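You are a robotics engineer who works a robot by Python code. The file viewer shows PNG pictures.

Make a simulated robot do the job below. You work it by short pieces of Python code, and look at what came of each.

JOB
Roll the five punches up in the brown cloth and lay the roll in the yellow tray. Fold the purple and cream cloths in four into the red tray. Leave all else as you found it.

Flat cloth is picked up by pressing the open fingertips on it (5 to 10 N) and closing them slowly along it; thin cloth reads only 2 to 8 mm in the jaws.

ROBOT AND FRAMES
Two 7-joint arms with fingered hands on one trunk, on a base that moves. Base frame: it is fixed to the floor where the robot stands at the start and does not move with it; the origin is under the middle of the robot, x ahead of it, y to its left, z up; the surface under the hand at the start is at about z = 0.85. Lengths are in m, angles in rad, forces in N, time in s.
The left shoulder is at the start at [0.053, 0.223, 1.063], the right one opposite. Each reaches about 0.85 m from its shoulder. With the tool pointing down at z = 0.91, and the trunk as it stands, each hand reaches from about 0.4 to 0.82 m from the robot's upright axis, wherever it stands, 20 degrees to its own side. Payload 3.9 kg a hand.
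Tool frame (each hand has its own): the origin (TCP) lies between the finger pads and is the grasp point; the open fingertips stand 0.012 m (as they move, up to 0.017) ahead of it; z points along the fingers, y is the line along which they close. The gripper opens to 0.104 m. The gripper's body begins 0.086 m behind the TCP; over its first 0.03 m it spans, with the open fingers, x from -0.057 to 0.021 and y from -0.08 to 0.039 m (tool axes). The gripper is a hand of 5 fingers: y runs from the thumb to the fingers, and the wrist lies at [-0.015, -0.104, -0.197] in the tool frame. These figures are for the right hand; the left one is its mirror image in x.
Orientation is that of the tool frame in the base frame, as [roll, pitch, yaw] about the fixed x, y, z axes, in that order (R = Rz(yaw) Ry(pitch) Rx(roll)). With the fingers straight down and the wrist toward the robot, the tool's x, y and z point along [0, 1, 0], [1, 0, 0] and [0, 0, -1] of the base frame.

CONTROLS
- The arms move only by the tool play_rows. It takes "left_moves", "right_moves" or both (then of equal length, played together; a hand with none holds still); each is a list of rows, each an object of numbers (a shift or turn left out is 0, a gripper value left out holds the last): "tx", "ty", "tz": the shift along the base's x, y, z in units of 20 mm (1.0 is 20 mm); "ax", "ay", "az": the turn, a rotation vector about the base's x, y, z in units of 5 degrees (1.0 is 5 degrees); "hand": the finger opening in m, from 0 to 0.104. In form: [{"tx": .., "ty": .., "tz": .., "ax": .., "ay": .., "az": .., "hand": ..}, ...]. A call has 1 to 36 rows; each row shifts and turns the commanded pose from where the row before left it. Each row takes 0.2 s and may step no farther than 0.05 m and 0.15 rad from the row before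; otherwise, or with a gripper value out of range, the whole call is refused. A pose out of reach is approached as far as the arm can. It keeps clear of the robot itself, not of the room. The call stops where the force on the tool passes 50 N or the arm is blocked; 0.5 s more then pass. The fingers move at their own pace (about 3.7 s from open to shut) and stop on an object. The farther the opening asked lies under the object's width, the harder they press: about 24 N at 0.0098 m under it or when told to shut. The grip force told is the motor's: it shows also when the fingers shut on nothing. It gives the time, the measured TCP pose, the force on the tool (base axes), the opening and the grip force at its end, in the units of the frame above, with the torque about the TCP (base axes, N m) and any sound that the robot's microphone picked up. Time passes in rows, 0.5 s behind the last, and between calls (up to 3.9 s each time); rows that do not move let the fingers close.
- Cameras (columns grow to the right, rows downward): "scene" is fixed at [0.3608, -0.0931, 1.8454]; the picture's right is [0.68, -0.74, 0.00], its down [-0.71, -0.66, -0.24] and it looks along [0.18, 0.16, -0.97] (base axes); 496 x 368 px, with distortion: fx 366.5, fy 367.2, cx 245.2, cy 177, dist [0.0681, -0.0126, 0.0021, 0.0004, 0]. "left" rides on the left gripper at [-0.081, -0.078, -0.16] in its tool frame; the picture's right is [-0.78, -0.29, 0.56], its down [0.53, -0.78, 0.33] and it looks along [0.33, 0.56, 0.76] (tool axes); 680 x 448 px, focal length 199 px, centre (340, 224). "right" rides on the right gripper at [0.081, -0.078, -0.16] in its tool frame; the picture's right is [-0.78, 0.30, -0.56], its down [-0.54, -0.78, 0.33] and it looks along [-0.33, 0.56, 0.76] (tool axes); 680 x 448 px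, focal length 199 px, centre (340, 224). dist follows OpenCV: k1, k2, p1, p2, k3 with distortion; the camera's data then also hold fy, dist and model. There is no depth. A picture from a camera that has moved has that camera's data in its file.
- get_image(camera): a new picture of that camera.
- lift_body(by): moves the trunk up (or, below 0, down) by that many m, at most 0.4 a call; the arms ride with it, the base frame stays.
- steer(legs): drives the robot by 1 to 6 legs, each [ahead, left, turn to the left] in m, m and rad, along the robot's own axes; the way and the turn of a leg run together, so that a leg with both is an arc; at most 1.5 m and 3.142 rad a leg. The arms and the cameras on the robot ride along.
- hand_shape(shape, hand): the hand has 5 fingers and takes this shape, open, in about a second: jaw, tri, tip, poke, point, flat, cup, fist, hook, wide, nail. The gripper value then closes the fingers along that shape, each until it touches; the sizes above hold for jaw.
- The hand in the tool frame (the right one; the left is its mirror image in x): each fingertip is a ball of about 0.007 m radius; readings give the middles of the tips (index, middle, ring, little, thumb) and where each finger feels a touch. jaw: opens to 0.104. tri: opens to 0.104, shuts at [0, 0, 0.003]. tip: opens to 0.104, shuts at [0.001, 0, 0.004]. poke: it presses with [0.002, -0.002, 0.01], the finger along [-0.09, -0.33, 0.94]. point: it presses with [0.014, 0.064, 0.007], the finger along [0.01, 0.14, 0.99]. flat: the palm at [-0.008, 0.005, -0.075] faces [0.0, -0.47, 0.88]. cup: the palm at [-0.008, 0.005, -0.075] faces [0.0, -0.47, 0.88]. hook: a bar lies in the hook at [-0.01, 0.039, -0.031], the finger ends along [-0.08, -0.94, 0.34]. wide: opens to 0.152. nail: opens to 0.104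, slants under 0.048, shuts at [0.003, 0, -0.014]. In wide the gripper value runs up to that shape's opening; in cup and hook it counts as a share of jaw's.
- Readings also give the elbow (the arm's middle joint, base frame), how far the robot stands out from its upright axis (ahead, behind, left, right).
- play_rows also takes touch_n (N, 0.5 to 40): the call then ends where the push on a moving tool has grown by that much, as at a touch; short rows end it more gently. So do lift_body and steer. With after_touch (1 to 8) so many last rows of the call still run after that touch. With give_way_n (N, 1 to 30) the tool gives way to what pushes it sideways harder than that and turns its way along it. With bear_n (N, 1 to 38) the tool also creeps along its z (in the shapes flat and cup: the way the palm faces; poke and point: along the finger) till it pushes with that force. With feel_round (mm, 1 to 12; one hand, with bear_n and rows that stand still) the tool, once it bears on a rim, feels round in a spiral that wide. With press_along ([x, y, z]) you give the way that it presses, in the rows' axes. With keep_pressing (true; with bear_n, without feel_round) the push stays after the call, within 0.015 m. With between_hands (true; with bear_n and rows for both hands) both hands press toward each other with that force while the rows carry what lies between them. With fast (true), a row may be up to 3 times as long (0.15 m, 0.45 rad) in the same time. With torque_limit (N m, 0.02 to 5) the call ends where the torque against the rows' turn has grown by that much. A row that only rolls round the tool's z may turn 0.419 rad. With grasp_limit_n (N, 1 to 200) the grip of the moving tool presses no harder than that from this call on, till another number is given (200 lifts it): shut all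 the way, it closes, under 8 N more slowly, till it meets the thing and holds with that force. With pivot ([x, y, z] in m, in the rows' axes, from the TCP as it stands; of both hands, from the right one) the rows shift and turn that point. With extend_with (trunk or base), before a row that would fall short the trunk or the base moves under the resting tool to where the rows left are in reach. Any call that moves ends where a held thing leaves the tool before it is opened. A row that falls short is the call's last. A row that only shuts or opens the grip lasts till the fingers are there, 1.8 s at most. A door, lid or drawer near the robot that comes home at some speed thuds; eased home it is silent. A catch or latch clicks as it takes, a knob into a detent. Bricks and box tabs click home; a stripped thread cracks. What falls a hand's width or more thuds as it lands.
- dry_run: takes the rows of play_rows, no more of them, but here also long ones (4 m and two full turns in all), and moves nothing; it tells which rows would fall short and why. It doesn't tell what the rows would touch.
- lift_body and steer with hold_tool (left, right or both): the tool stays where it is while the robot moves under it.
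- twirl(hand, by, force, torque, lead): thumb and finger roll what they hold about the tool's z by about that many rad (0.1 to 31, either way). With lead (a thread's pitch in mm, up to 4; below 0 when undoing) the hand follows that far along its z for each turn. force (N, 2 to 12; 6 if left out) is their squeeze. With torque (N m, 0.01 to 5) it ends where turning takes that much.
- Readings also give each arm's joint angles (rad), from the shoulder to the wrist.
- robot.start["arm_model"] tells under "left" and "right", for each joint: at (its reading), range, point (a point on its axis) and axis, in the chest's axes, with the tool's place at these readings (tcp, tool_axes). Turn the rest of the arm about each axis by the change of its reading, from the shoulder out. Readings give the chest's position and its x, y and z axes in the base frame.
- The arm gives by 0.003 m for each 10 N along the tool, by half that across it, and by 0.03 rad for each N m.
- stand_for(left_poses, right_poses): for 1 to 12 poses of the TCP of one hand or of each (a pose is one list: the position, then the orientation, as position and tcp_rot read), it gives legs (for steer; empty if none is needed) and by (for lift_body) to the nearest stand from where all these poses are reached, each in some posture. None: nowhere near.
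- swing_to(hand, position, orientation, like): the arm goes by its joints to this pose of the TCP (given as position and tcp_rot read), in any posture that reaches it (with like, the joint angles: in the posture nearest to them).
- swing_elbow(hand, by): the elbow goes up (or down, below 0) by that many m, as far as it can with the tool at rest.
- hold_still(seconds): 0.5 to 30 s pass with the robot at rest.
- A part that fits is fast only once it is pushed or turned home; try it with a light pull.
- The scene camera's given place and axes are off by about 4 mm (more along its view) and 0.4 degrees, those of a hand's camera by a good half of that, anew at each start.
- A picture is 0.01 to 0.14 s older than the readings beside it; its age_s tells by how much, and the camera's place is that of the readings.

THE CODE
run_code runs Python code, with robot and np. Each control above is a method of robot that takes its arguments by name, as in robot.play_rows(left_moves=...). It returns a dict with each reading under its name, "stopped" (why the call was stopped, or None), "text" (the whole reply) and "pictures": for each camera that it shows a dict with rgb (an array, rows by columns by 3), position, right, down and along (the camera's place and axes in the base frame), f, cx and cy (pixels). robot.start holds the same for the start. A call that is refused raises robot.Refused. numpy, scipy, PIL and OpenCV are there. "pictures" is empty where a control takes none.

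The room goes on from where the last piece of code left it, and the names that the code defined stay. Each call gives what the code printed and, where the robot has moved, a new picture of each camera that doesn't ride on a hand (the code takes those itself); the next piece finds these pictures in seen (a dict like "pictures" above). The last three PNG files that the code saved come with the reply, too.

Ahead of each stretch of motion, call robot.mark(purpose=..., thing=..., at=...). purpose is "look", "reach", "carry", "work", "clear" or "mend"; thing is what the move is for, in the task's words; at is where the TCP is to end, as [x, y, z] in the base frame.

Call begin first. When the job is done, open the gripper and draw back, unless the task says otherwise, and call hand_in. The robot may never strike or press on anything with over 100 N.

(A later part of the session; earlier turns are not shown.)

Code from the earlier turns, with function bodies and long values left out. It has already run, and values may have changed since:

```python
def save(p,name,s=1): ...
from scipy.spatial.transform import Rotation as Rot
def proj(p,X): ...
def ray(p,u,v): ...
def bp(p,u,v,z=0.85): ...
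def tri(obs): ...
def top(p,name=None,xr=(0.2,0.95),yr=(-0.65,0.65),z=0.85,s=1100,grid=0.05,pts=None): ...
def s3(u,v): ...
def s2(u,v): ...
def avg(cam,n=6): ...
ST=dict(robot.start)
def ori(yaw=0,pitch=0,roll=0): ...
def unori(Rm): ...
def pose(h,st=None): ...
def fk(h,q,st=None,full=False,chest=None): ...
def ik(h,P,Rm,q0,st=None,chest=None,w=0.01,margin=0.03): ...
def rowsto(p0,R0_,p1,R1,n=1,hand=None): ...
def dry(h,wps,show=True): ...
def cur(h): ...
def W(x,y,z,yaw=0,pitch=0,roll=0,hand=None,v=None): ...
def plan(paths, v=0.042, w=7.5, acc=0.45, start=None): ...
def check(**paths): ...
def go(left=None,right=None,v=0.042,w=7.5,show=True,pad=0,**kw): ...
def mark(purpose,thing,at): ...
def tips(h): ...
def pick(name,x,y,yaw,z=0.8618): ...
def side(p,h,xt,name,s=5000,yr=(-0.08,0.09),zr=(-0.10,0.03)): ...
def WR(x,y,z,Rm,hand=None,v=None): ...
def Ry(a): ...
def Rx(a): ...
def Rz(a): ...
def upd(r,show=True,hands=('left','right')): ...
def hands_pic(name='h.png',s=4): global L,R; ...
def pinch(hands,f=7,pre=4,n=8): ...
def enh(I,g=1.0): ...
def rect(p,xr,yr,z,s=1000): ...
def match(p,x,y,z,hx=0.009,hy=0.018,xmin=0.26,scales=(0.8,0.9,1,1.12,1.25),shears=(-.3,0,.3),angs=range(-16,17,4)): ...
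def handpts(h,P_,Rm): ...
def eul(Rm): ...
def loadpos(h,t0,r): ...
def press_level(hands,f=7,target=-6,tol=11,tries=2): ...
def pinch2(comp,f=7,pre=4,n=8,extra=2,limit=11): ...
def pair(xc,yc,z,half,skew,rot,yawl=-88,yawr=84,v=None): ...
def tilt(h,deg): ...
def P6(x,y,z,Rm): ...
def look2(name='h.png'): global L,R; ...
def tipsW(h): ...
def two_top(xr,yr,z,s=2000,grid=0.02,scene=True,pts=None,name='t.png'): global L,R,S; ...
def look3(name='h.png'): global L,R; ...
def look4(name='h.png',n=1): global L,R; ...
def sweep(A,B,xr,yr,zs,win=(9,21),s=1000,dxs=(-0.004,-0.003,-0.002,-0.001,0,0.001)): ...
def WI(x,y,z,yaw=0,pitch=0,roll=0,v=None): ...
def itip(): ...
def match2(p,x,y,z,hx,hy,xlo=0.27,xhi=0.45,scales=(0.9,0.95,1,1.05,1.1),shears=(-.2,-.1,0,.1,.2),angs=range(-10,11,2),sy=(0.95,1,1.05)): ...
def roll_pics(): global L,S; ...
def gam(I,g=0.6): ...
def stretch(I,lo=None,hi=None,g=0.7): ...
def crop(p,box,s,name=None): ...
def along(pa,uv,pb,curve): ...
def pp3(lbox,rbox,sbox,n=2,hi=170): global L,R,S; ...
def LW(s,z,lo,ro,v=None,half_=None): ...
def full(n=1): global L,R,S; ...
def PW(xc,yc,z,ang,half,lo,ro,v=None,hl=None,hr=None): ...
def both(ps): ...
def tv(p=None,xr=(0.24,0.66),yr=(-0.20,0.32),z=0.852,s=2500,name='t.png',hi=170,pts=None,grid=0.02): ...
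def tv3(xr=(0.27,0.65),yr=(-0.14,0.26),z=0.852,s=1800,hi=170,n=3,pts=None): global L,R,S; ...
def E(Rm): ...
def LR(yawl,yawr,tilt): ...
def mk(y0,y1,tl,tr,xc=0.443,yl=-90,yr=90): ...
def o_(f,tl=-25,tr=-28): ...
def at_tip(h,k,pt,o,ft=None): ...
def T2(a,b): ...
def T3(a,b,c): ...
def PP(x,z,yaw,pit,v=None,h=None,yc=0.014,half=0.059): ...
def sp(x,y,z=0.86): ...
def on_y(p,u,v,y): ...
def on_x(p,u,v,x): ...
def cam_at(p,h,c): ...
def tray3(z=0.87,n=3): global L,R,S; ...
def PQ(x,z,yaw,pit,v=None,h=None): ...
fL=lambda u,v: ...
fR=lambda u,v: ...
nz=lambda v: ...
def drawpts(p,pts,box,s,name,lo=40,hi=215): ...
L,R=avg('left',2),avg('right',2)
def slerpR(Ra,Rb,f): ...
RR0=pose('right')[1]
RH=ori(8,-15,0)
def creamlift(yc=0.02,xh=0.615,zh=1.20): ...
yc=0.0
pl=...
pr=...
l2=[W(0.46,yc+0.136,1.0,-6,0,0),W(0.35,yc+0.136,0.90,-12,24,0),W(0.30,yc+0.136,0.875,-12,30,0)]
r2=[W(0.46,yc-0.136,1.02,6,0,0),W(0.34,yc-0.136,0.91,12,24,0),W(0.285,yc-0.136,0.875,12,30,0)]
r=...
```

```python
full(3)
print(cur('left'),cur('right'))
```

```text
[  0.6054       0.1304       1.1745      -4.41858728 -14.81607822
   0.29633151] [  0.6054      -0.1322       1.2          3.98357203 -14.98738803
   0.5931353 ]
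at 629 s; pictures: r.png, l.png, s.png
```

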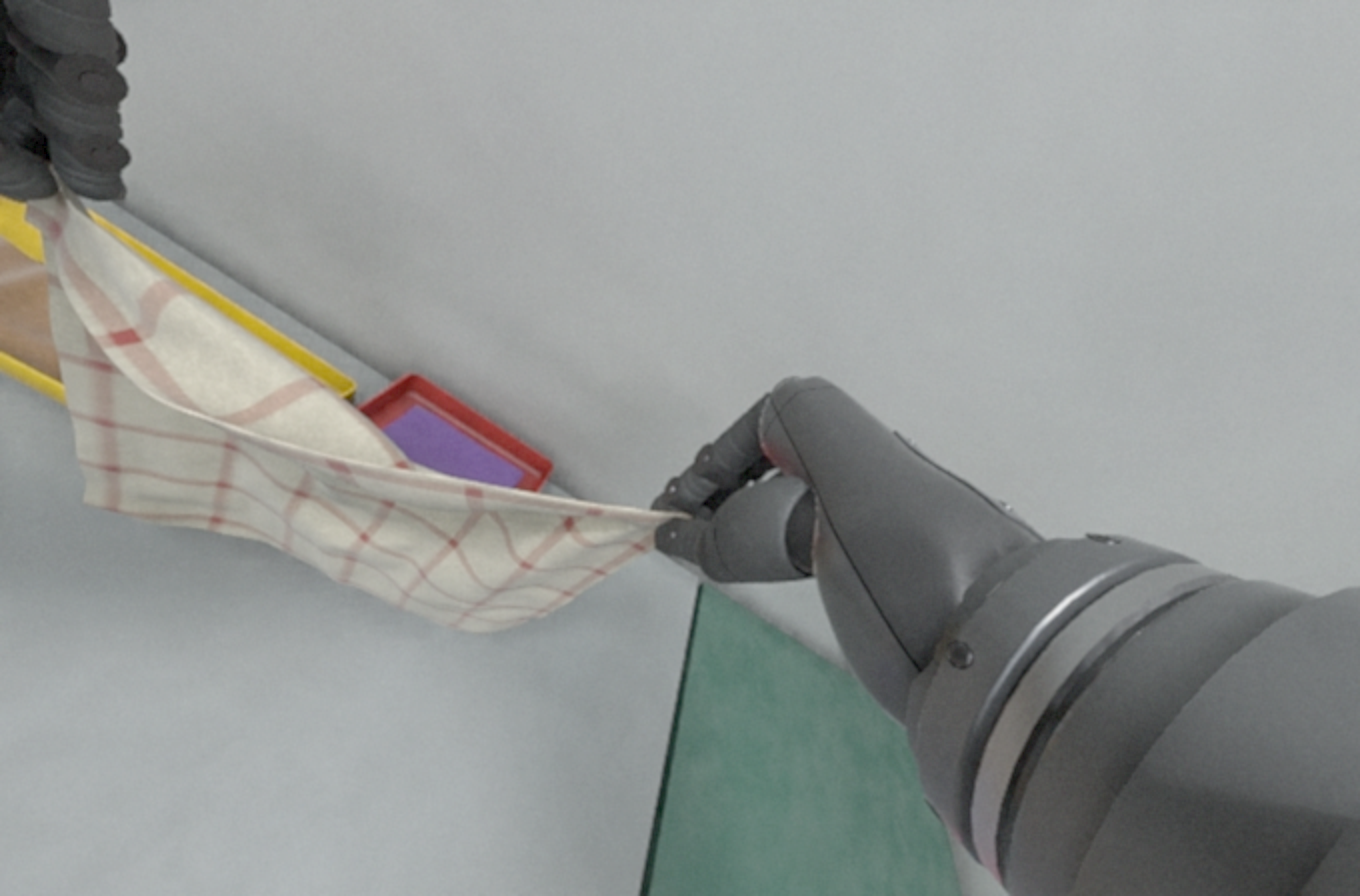

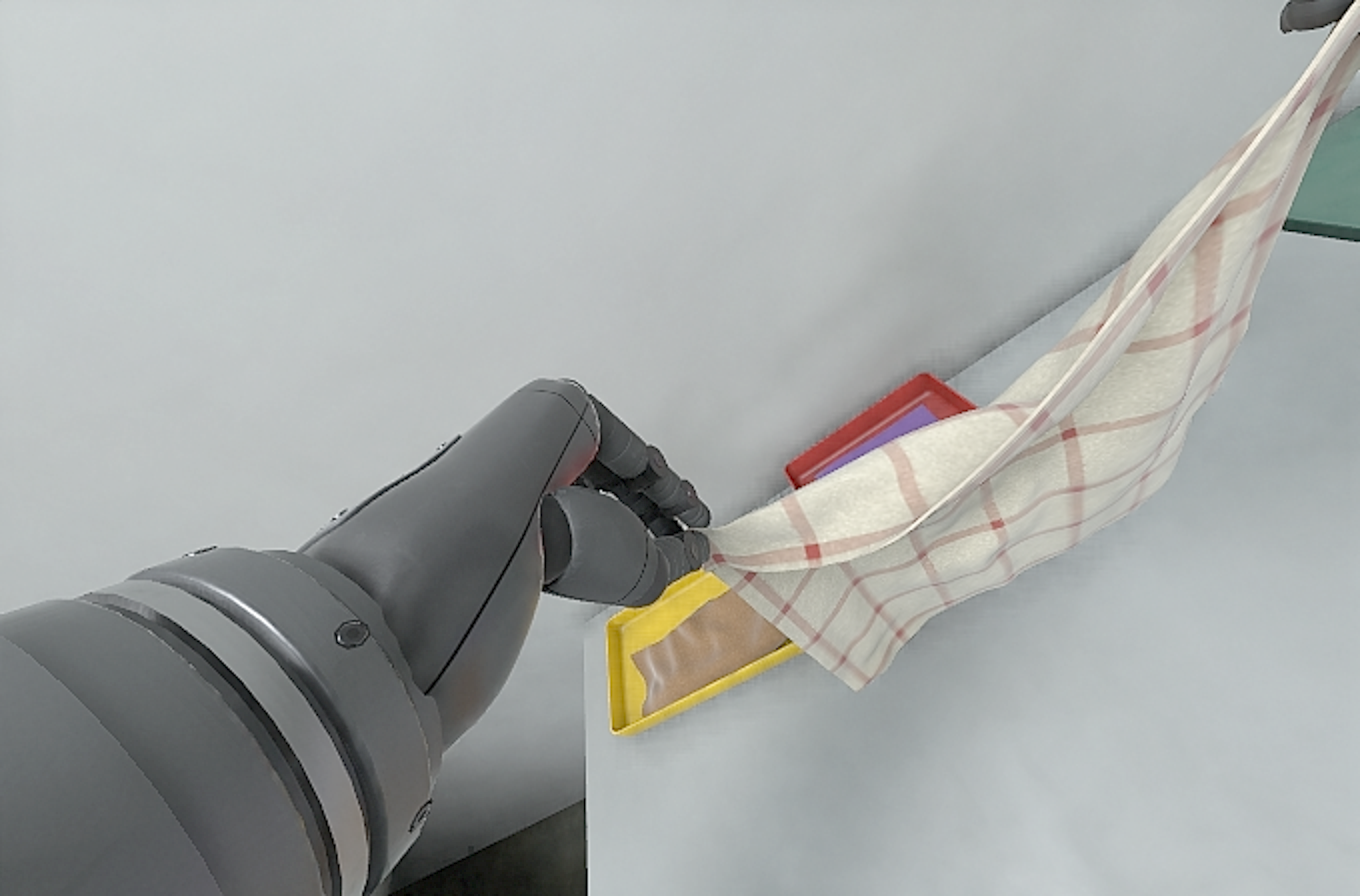

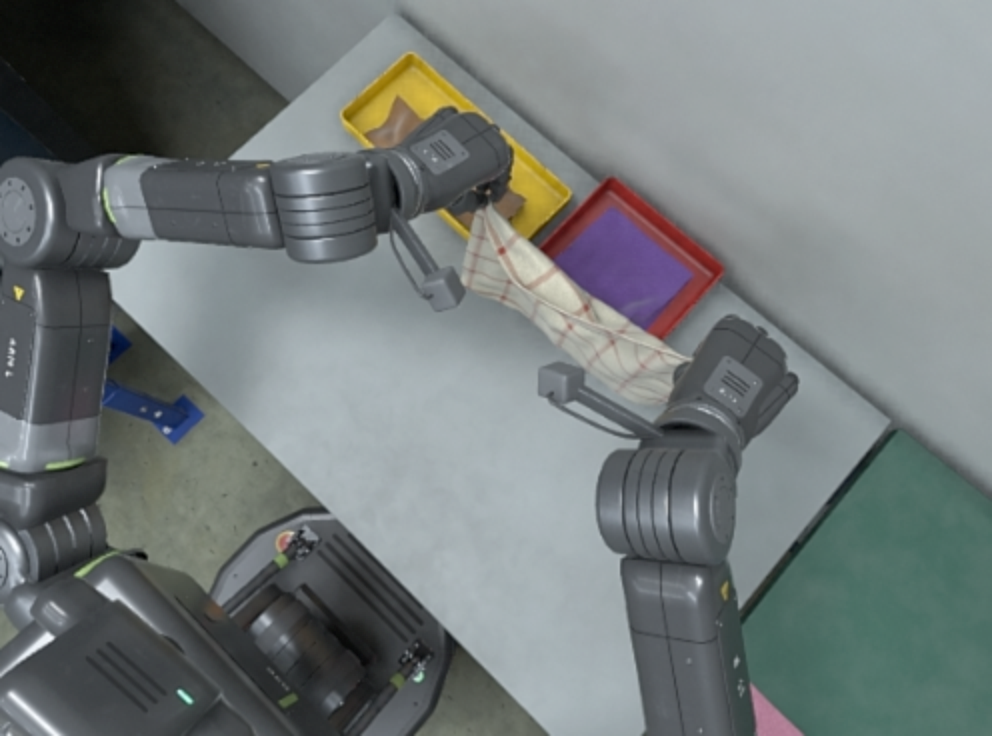

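```python
def coarse(left,right,sub=1,verbose=True):
    out={}
    for h,path in (('left',left),('right',right)):
        a=cur(h); rows=[]
        for q in path:
            b=q['p']; rows+=rowsto(a[:3],ori(*a[3:]),b[:3],ori(*b[3:]),sub,None); a=b
        out[h+'_moves']=rows
    r=robot.dry_run(**out); t=[x for x in r['text'].split('\n') if 'fingertips' not in x]
    if verbose: print(len(rows),'rows:',' | '.join(t))
    return t==['every row is in reach']
def ro(yaw,rho=0,tilt=0): return E(Ry(-rho)@Rx(tilt)@ori(yaw))
print(ro(90,15), Ry(-15)@np.array([0,0,1.]))
Lf=[W(0.45,0.136,1.15,-4,0,0),W(0.53,0.136,1.07,-4,-10,0),W(0.62,0.136,0.98,-4,-15,0),W(0.53,0.136,0.96,-4,0,0),W(0.46,0.136,0.90,-4,10,0),W(0.46,0.136,0.87,-4,10,0),W(0.46,0.14,0.96,-20,5,0)]
Rf=[W(0.45,-0.136,1.175,4,0,0),W(0.53,-0.136,1.095,4,-10,0),W(0.62,-0.136,1.005,4,-15,0),W(0.52,-0.136,0.975,4,0,0),W(0.44,-0.136,0.89,4,20,0),W(0.435,-0.136,0.875,4,20,0),W(0.44,-0.14,0.96,20,5,0)]
coarse(Lf,Rf)
for name,(xl,xr) in {'Lnear':(0,0.115),'Lfar':(0.115,0)}.items():
  for rho in (0,12):
    l=Lf+[W(0.45+xl,0.08,0.95,*ro(-90)),W(0.45+xl,0,0.866,*ro(-90)),W(0.45+xl,0,1.05,*ro(-90)),W(0.68+xl,-0.13,1.04,*ro(-90,rho)),W(0.68+xl,-0.02,0.96,*ro(-90,rho)),W(0.68+xl,0.08,0.90,*ro(-90,rho))]
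    r=Rf+[W(0.45+xr,-0.08,0.95,*ro(90)),W(0.45+xr,0,0.866,*ro(90)),W(0.45+xr,0,1.05,*ro(90)),W(0.68+xr,-0.13,1.04,*ro(90,rho)),W(0.68+xr,-0.02,0.96,*ro(90,rho)),W(0.68+xr,0.08,0.90,*ro(90,rho))]
    print(name,rho); coarse(l,r)
```

```text
(np.float64(90.0), np.float64(0.0), np.float64(-15.000000000000002)) [-0.25881905  0.          0.96592583]
7 rows: every row is in reach
Lnear 0
13 rows: left hand would fall short: row 11, 12, 13 (row 11: the arm is stretched; short by 0.088 m and 0.0 rad; the last pose is in reach with the trunk moved by -0.05 m; with extend_with the robot looks for a place from which the rows are in reach) | right hand would fall short: row 11, 12, 13 (row 11: the arm is stretched; short by 0.174 m and 0.0 rad; no clear posture reaches the last pose from here; it does with the base 0.2 m ahead and 0.0 to the left; with extend_with the robot looks for a place from which the rows are in reach)
Lnear 12
13 rows: left hand would fall short: row 11, 12 (row 11: the arm is stretched; short by 0.057 m and 0.052 rad; another posture of the arm reaches the last pose; with extend_with the robot looks for a place from which the rows are in reach) | right hand would fall short: row 11, 12, 13 (row 11: joint 4 at its end (1 is at the shoulder); short by 0.152 m and 0.122 rad; no clear posture reaches the last pose from here; it does with the base 0.2 m ahead and 0.0 to the left; with extend_with the robot looks for a place from which the rows are in reach)
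Lfar 0
13 rows: left hand would fall short: row 11, 12, 13 (row 11: joint 4 at its end (1 is at the shoulder); short by 0.2 m and 0.0 rad; no clear posture reaches the last pose from here; it does with the base 0.2 m ahead and 0.0 to the left; with extend_with the robot looks for a place from which the rows are in reach) | right hand would fall short: row 11, 12, 13 (row 11: the arm is stretched; short by 0.037 m and 0.0 rad; the last pose is in reach with the trunk moved by -0.15 m; with extend_with the robot looks for a place from which the rows are in reach)
Lfar 12
13 rows: left hand would fall short: row 11, 12, 13 (row 11: joint 4 at its end (1 is at the shoulder); short by 0.189 m and 0.14 rad; no clear posture reaches the last pose from here; it does with the base 0.1 m ahead and 0.0 to the left and the trunk moved by -0.15; with extend_with the robot looks for a place from which the rows are in reach) | right hand would fall short: row 12, 13 (row 12: the arm would meet the other arm; short by 0.011 m and 0.0 rad; another posture of the arm reaches the last pose; with extend_with the robot looks for a place from which the rows are in reach)
at 631 s; pictures: scene
```

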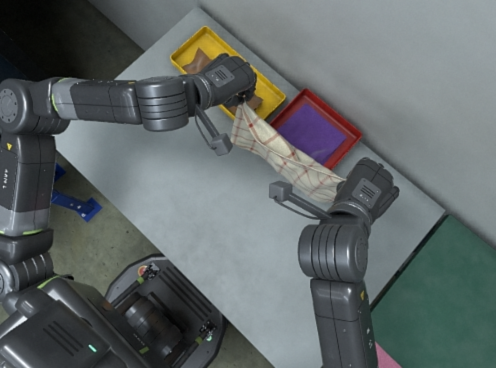

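```python
for yc in (0.0,0.03,0.06):
    l=[W(0.62,yc*0.2+0.135,1.145,-4,-15,0),W(0.46,yc+0.136,1.0,-6,0,0),W(0.37,yc+0.136,0.91,-12,20,0),W(0.32,yc+0.136,0.89,-12,26,0),W(0.322,yc+0.136,0.868,-12,26,0),W(0.33,yc+0.14,0.95,-45,15,0),W(0.305,yc+0.02,0.92,-90,0,0),W(0.305,yc,0.864,-90,0,0)]
    r=[W(0.62,yc*0.2-0.135,1.17,4,-15,0),W(0.46,yc-0.136,1.02,6,0,0),W(0.35,yc-0.136,0.915,12,24,0),W(0.30,yc-0.136,0.885,12,30,0),W(0.297,yc-0.136,0.872,12,30,0),W(0.33,yc-0.14,0.95,45,15,0),W(0.585,yc-0.02,0.92,90,0,0),W(0.585,yc,0.864,90,0,0)]
    print(yc); coarse(l,r,2)
print(ST['left_fingertips'],ST['right_fingertips'])
```

```text
0.0
16 rows: every row is in reach
0.03
16 rows: every row is in reach
0.06
16 rows: every row is in reach
[[-0.0051, 0.0033, 0.0037], [0.0113, -0.0003, 0.0041], [0.027, 0.0004, 0.0005], [0.0433, 0.0013, -0.0117], [0.0018, -0.01, 0.0026]] [[0.0072, 0.0035, 0.0043], [-0.0114, 0.0045, 0.0041], [-0.028, -0.0015, 0.0001], [-0.0435, 0.0018, -0.0122], [-0.0014, -0.0067, 0.0037]]
at 631 s; pictures: scene
```

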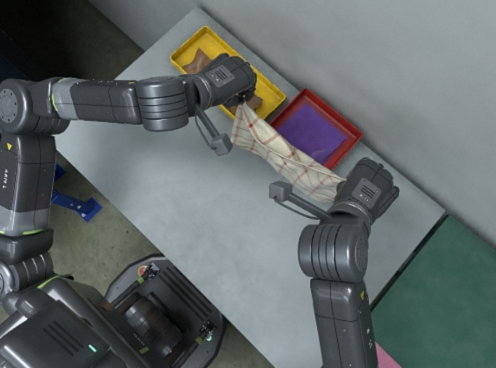

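```python
yc=0.015
mark('work','cream cloth',(0.30,yc-0.136,0.875))
l=[W(0.619,yc+0.134,1.148,-4,-15,0,v=0.02),W(0.598,yc+0.135,1.118,-4,-13,0,v=0.02),W(0.47,yc+0.135,1.005,-6,0,0,v=0.028)]
r=[W(0.619,yc-0.134,1.172,4,-15,0),W(0.597,yc-0.135,1.141,4,-13,0),W(0.465,yc-0.135,1.025,6,0,0)]
if check(left=l,right=r):
    res=go(l,r); full(2)
```

```text
12 rows: every row is in reach
 t=633.9 left [0.4693 0.15   1.0046] [-5.6  0.1 -0.3] F [-0.2, 0.2, -0.1] gap 0.0 grip 10.9 []
 t=633.9 right [ 0.4647 -0.12    1.0244] [ 5.9  0.4 -0.2] F [0.6, 0.2, -0.4] gap 0.0 grip 11.1 []
at 634 s; pictures: scene, r.png, l.png, s.png
```

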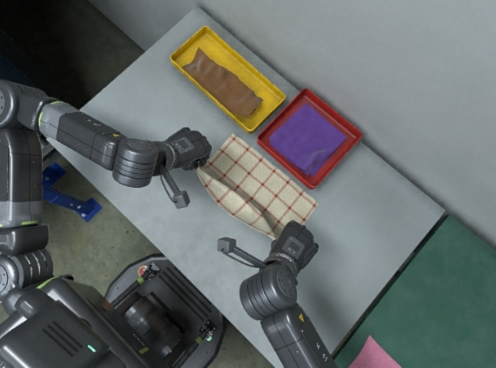

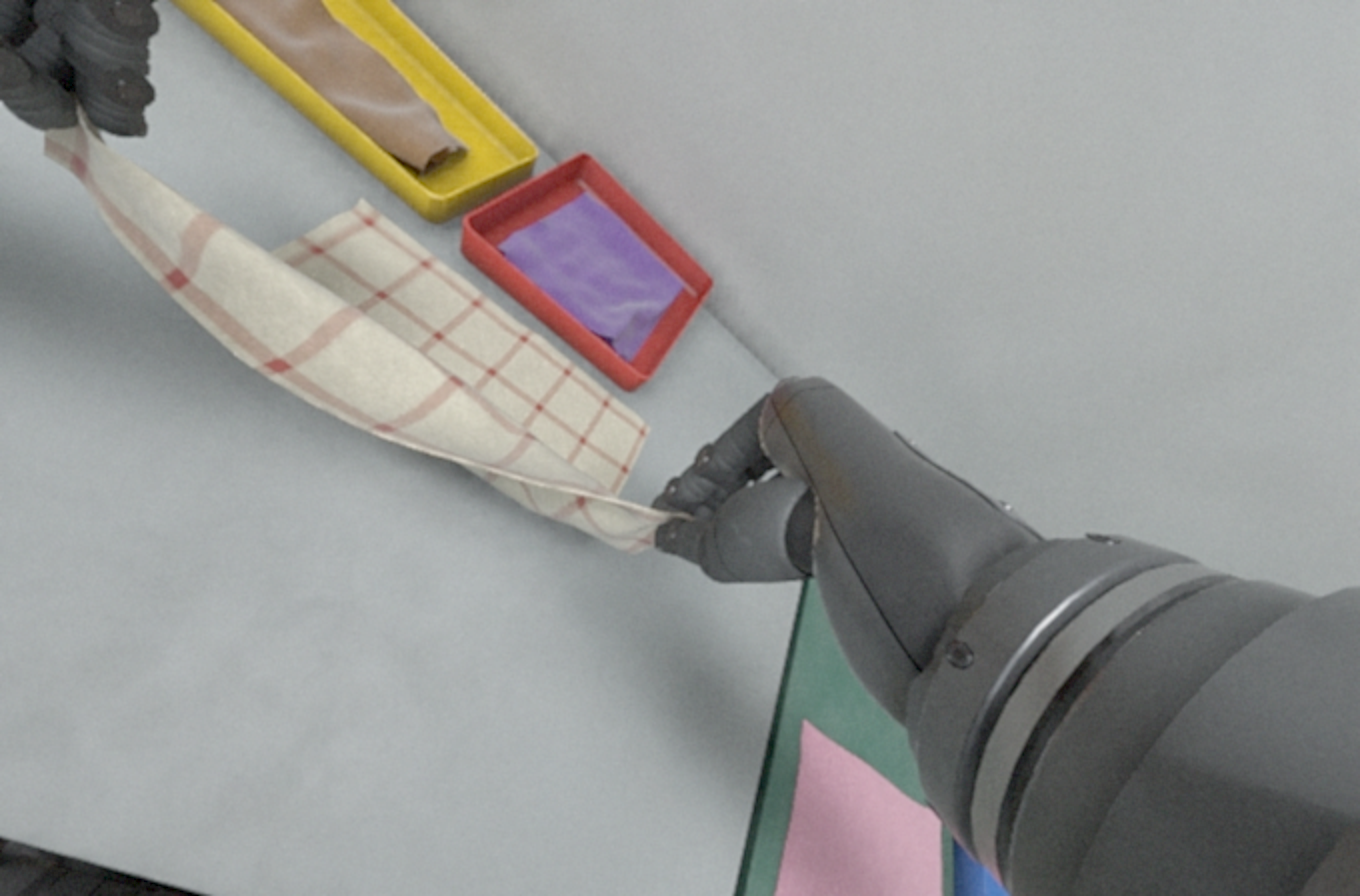

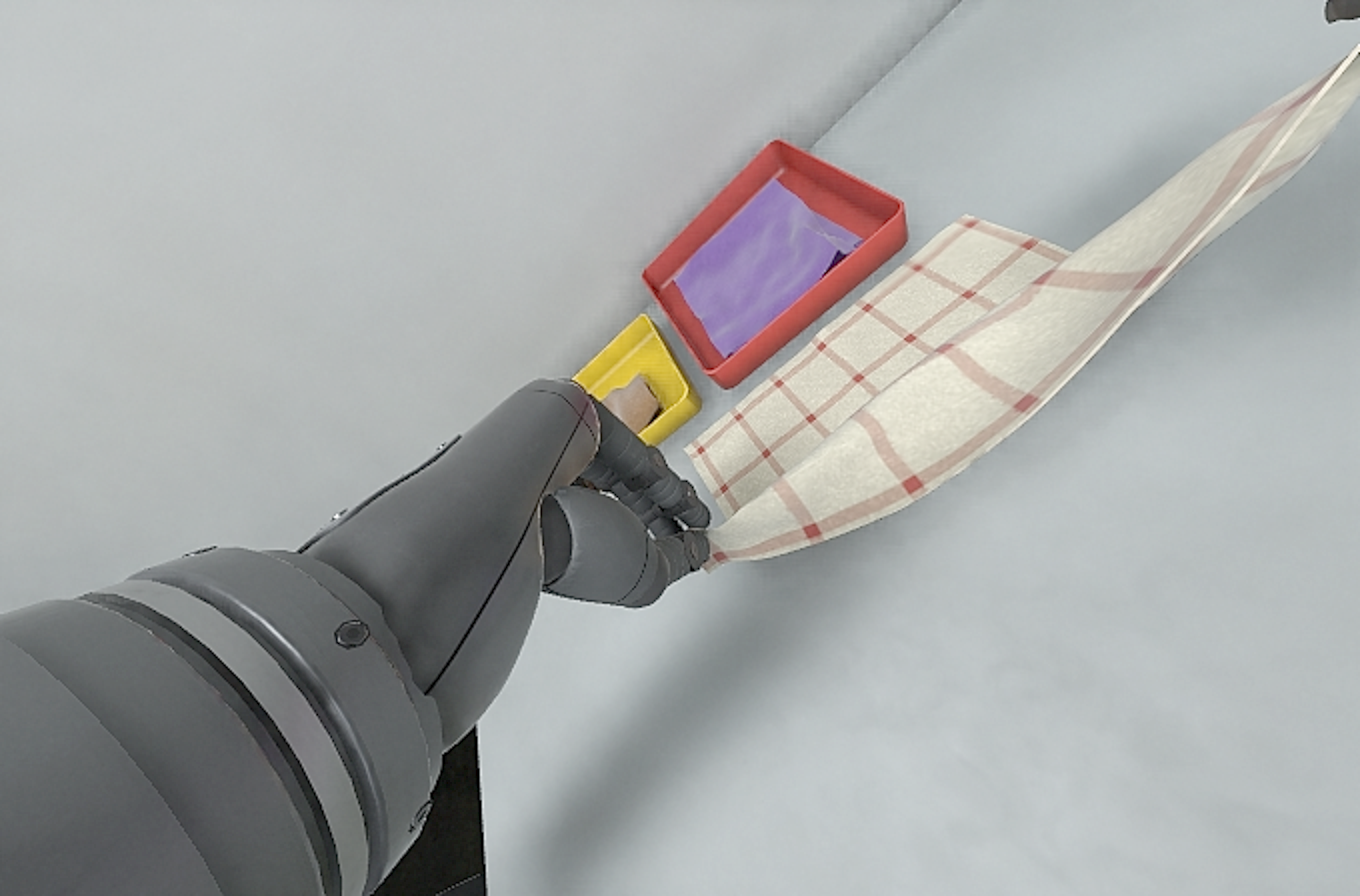

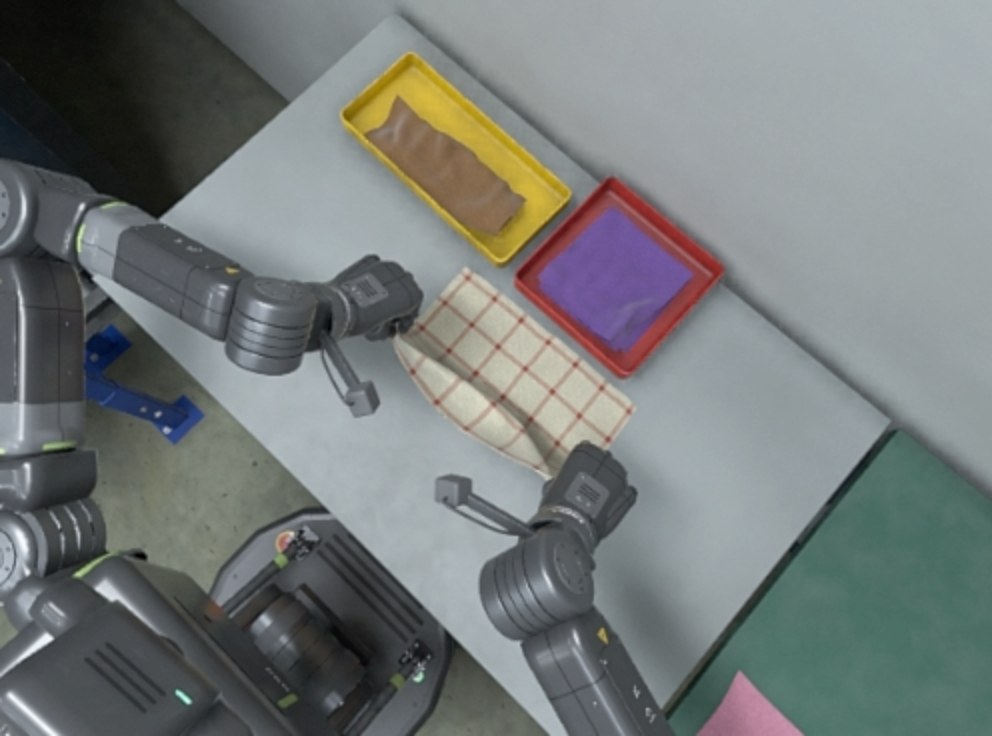

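```python
tv3((0.40,0.66),(-0.18,0.20),0.851,1800,225,2)
print(bp(R,362/2,199/2,0.851),bp(R,650/2,428/2,0.851),bp(L,686/2,450/2,0.851),bp(L,966/2,214/2,0.851))
print('flap corner',tri([(R,45/2,153/2),(L,709/2,571/2)]))
```

```text
[0.62335583 0.18388358 0.851     ] [ 0.63038499 -0.12869441  0.851     ] [0.61798887 0.18603522 0.851     ] [ 0.62591955 -0.12365723  0.851     ]
flap corner (array([0.46279803, 0.17235389, 0.95572213]), [array([-1.3,  0.7]), array([-0.5, -0.8])])
at 634 s; pictures: t.png
```

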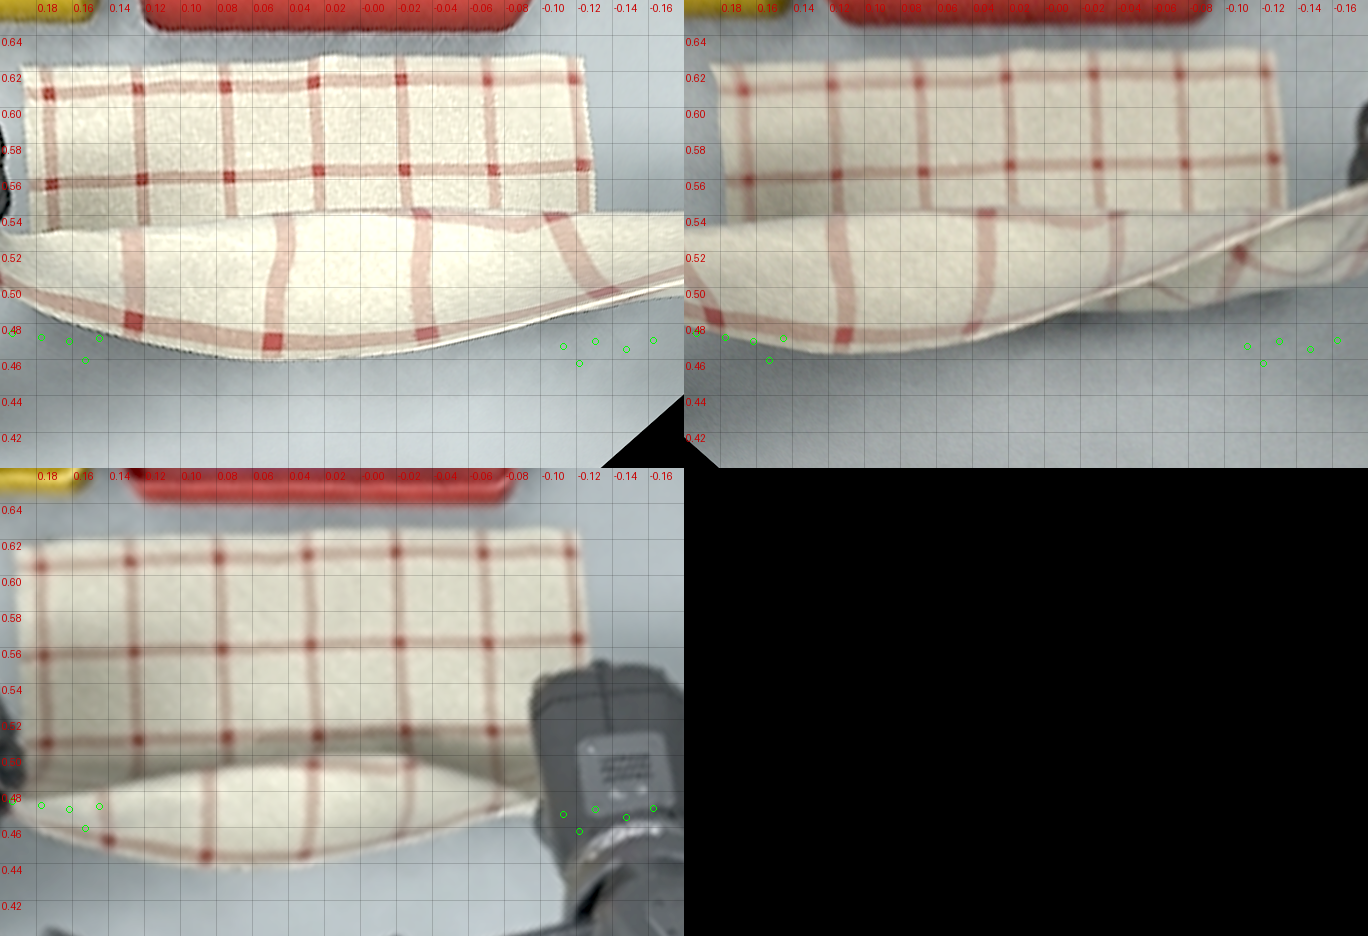

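```python
l=[W(0.395,0.152,0.935,-10,15,0,v=0.028),W(0.338,0.153,0.902,-12,26,0,v=0.02),W(0.341,0.153,0.870,-12,26,0,v=0.012)]
r=[W(0.375,-0.12,0.94,10,18,0),W(0.312,-0.12,0.89,12,30,0),W(0.305,-0.12,0.872,12,30,0)]
if check(left=l,right=r):
    res=go(l,r); full(2); tv3((0.26,0.64),(-0.18,0.20),0.851,1800,225,2)
```

```text
13 rows: every row is in reach
 t=637.9 left [0.3423 0.1537 0.8698] [-11.8  25.8   0.2] F [0.0, 0.2, 0.8] gap 0.0 grip 11.1 []
 t=637.9 right [ 0.3056 -0.1192  0.8727] [11.9 29.8 -0.1] F [0.6, 0.3, 0.2] gap 0.0 grip 10.8 []
at 638 s; pictures: scene, l.png, s.png, t.png
```

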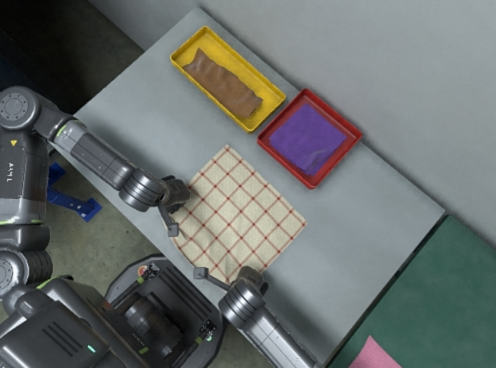

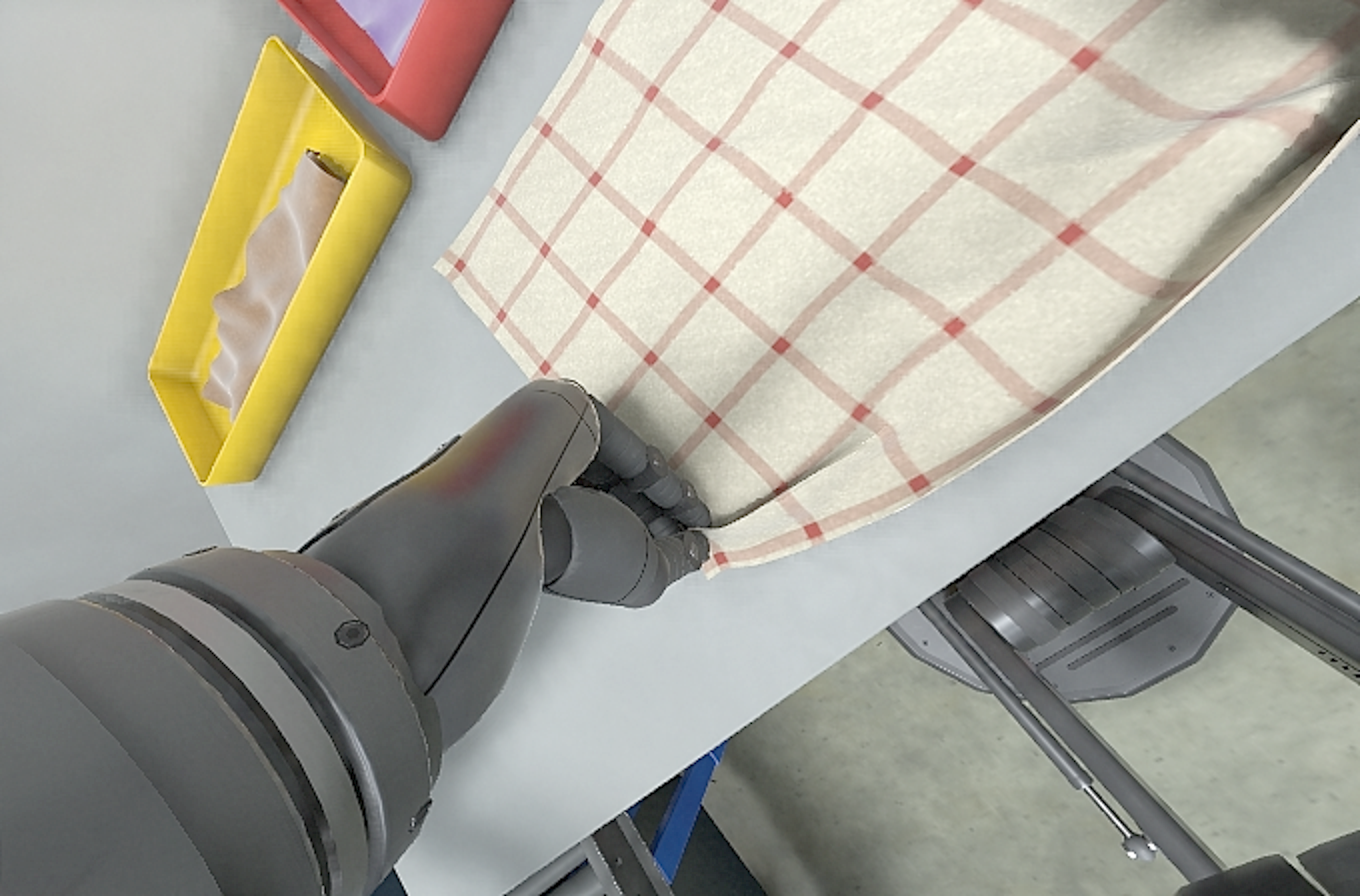

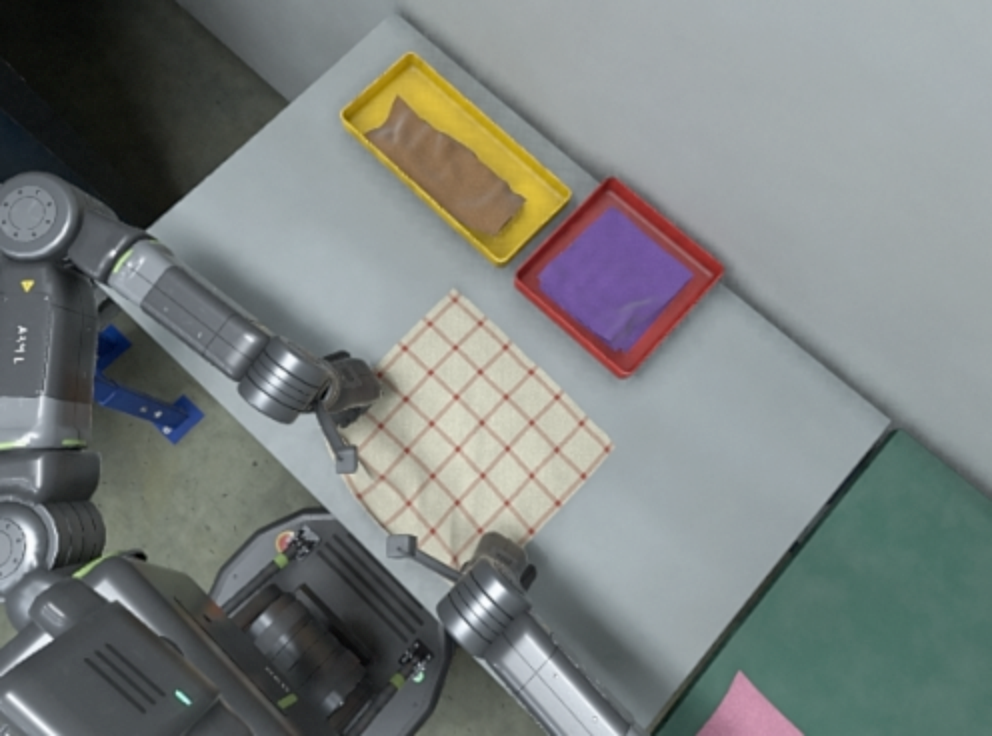

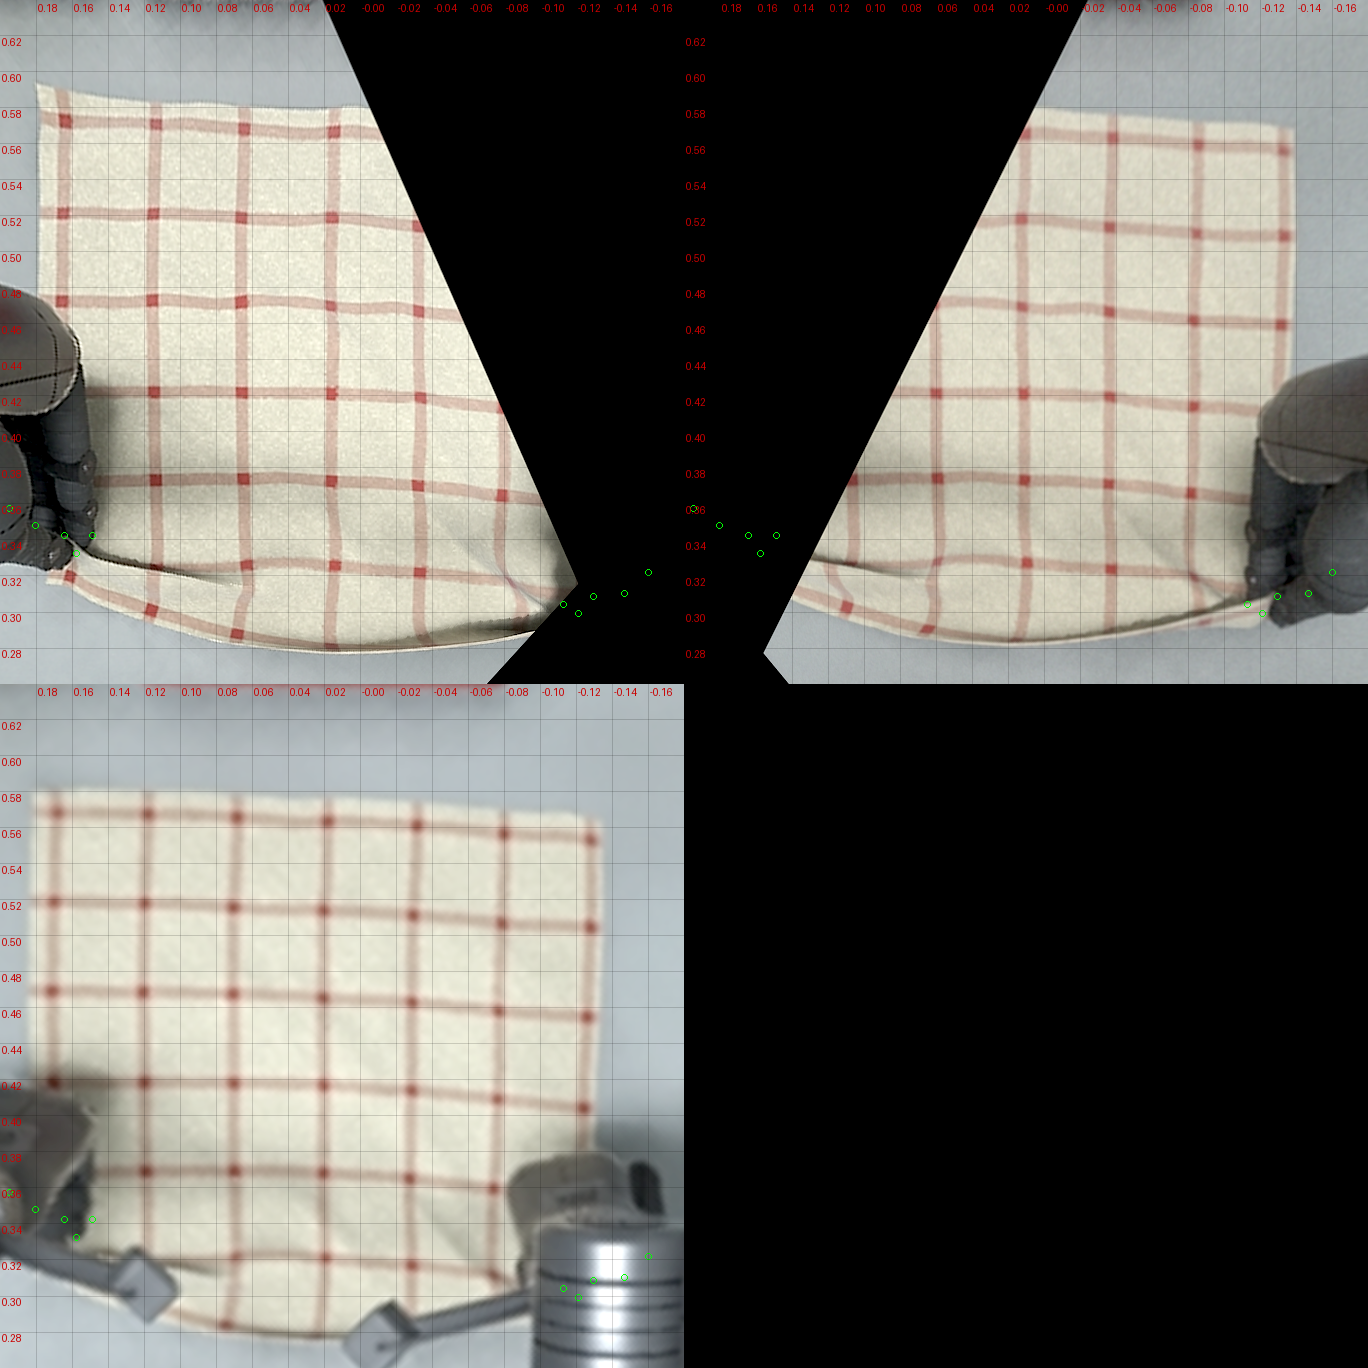

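```python
l=[W(0.335,0.153,0.878,-12,26,0),W(0.325,0.153,0.93,-30,22,0),W(0.31,0.11,0.95,-60,10,0),W(0.289,0.04,0.92,-92,0,0),W(0.289,0.025,0.864,-92,0,0)]
r=[W(0.30,-0.12,0.88,12,30,0),W(0.305,-0.12,0.93,20,28,0),W(0.43,-0.08,0.96,55,10,0),W(0.565,0.0,0.92,88,0,0),W(0.565,0.018,0.864,88,0,0)]
coarse(l,r,2)
mark('clear','cream cloth',(0.305,-0.12,0.93))
res=robot.play_rows(left_moves=[dict(hand=0.036,tz=0.08,tx=-0.08) for i in range(5)],right_moves=[dict(hand=0.036,tz=0.08,tx=-0.06) for i in range(5)]); upd(res)
res=go([W(0.325,0.153,0.93,-25,22,0,v=0.02)],[W(0.305,-0.12,0.93,20,28,0)])
full(2); tv3((0.24,0.62),(-0.18,0.20),0.851,1800,225,2)
```

```text
10 rows: every row is in reach
 t=639.4 left [0.3343 0.1537 0.8779] [-11.8  25.8   0.2] F [0.0, 0.2, 0.4] gap 0.0342 grip 0.0 []
 t=639.4 right [ 0.2997 -0.119   0.8808] [11.9 29.8 -0.1] F [0.6, 0.1, 0.0] gap 0.0344 grip 0.1 []
 t=640.8 left [0.3249 0.1526 0.9301] [-25.4  21.8  -0.3] F [0.1, 0.0, 0.1] gap 0.0342 grip 0.1 []
 t=640.8 right [ 0.3055 -0.1203  0.93  ] [20.2 28.1  0. ] F [0.3, 0.6, -0.1] gap 0.0344 grip 0.1 []
at 641 s; pictures: scene, l.png, s.png, t.png
```

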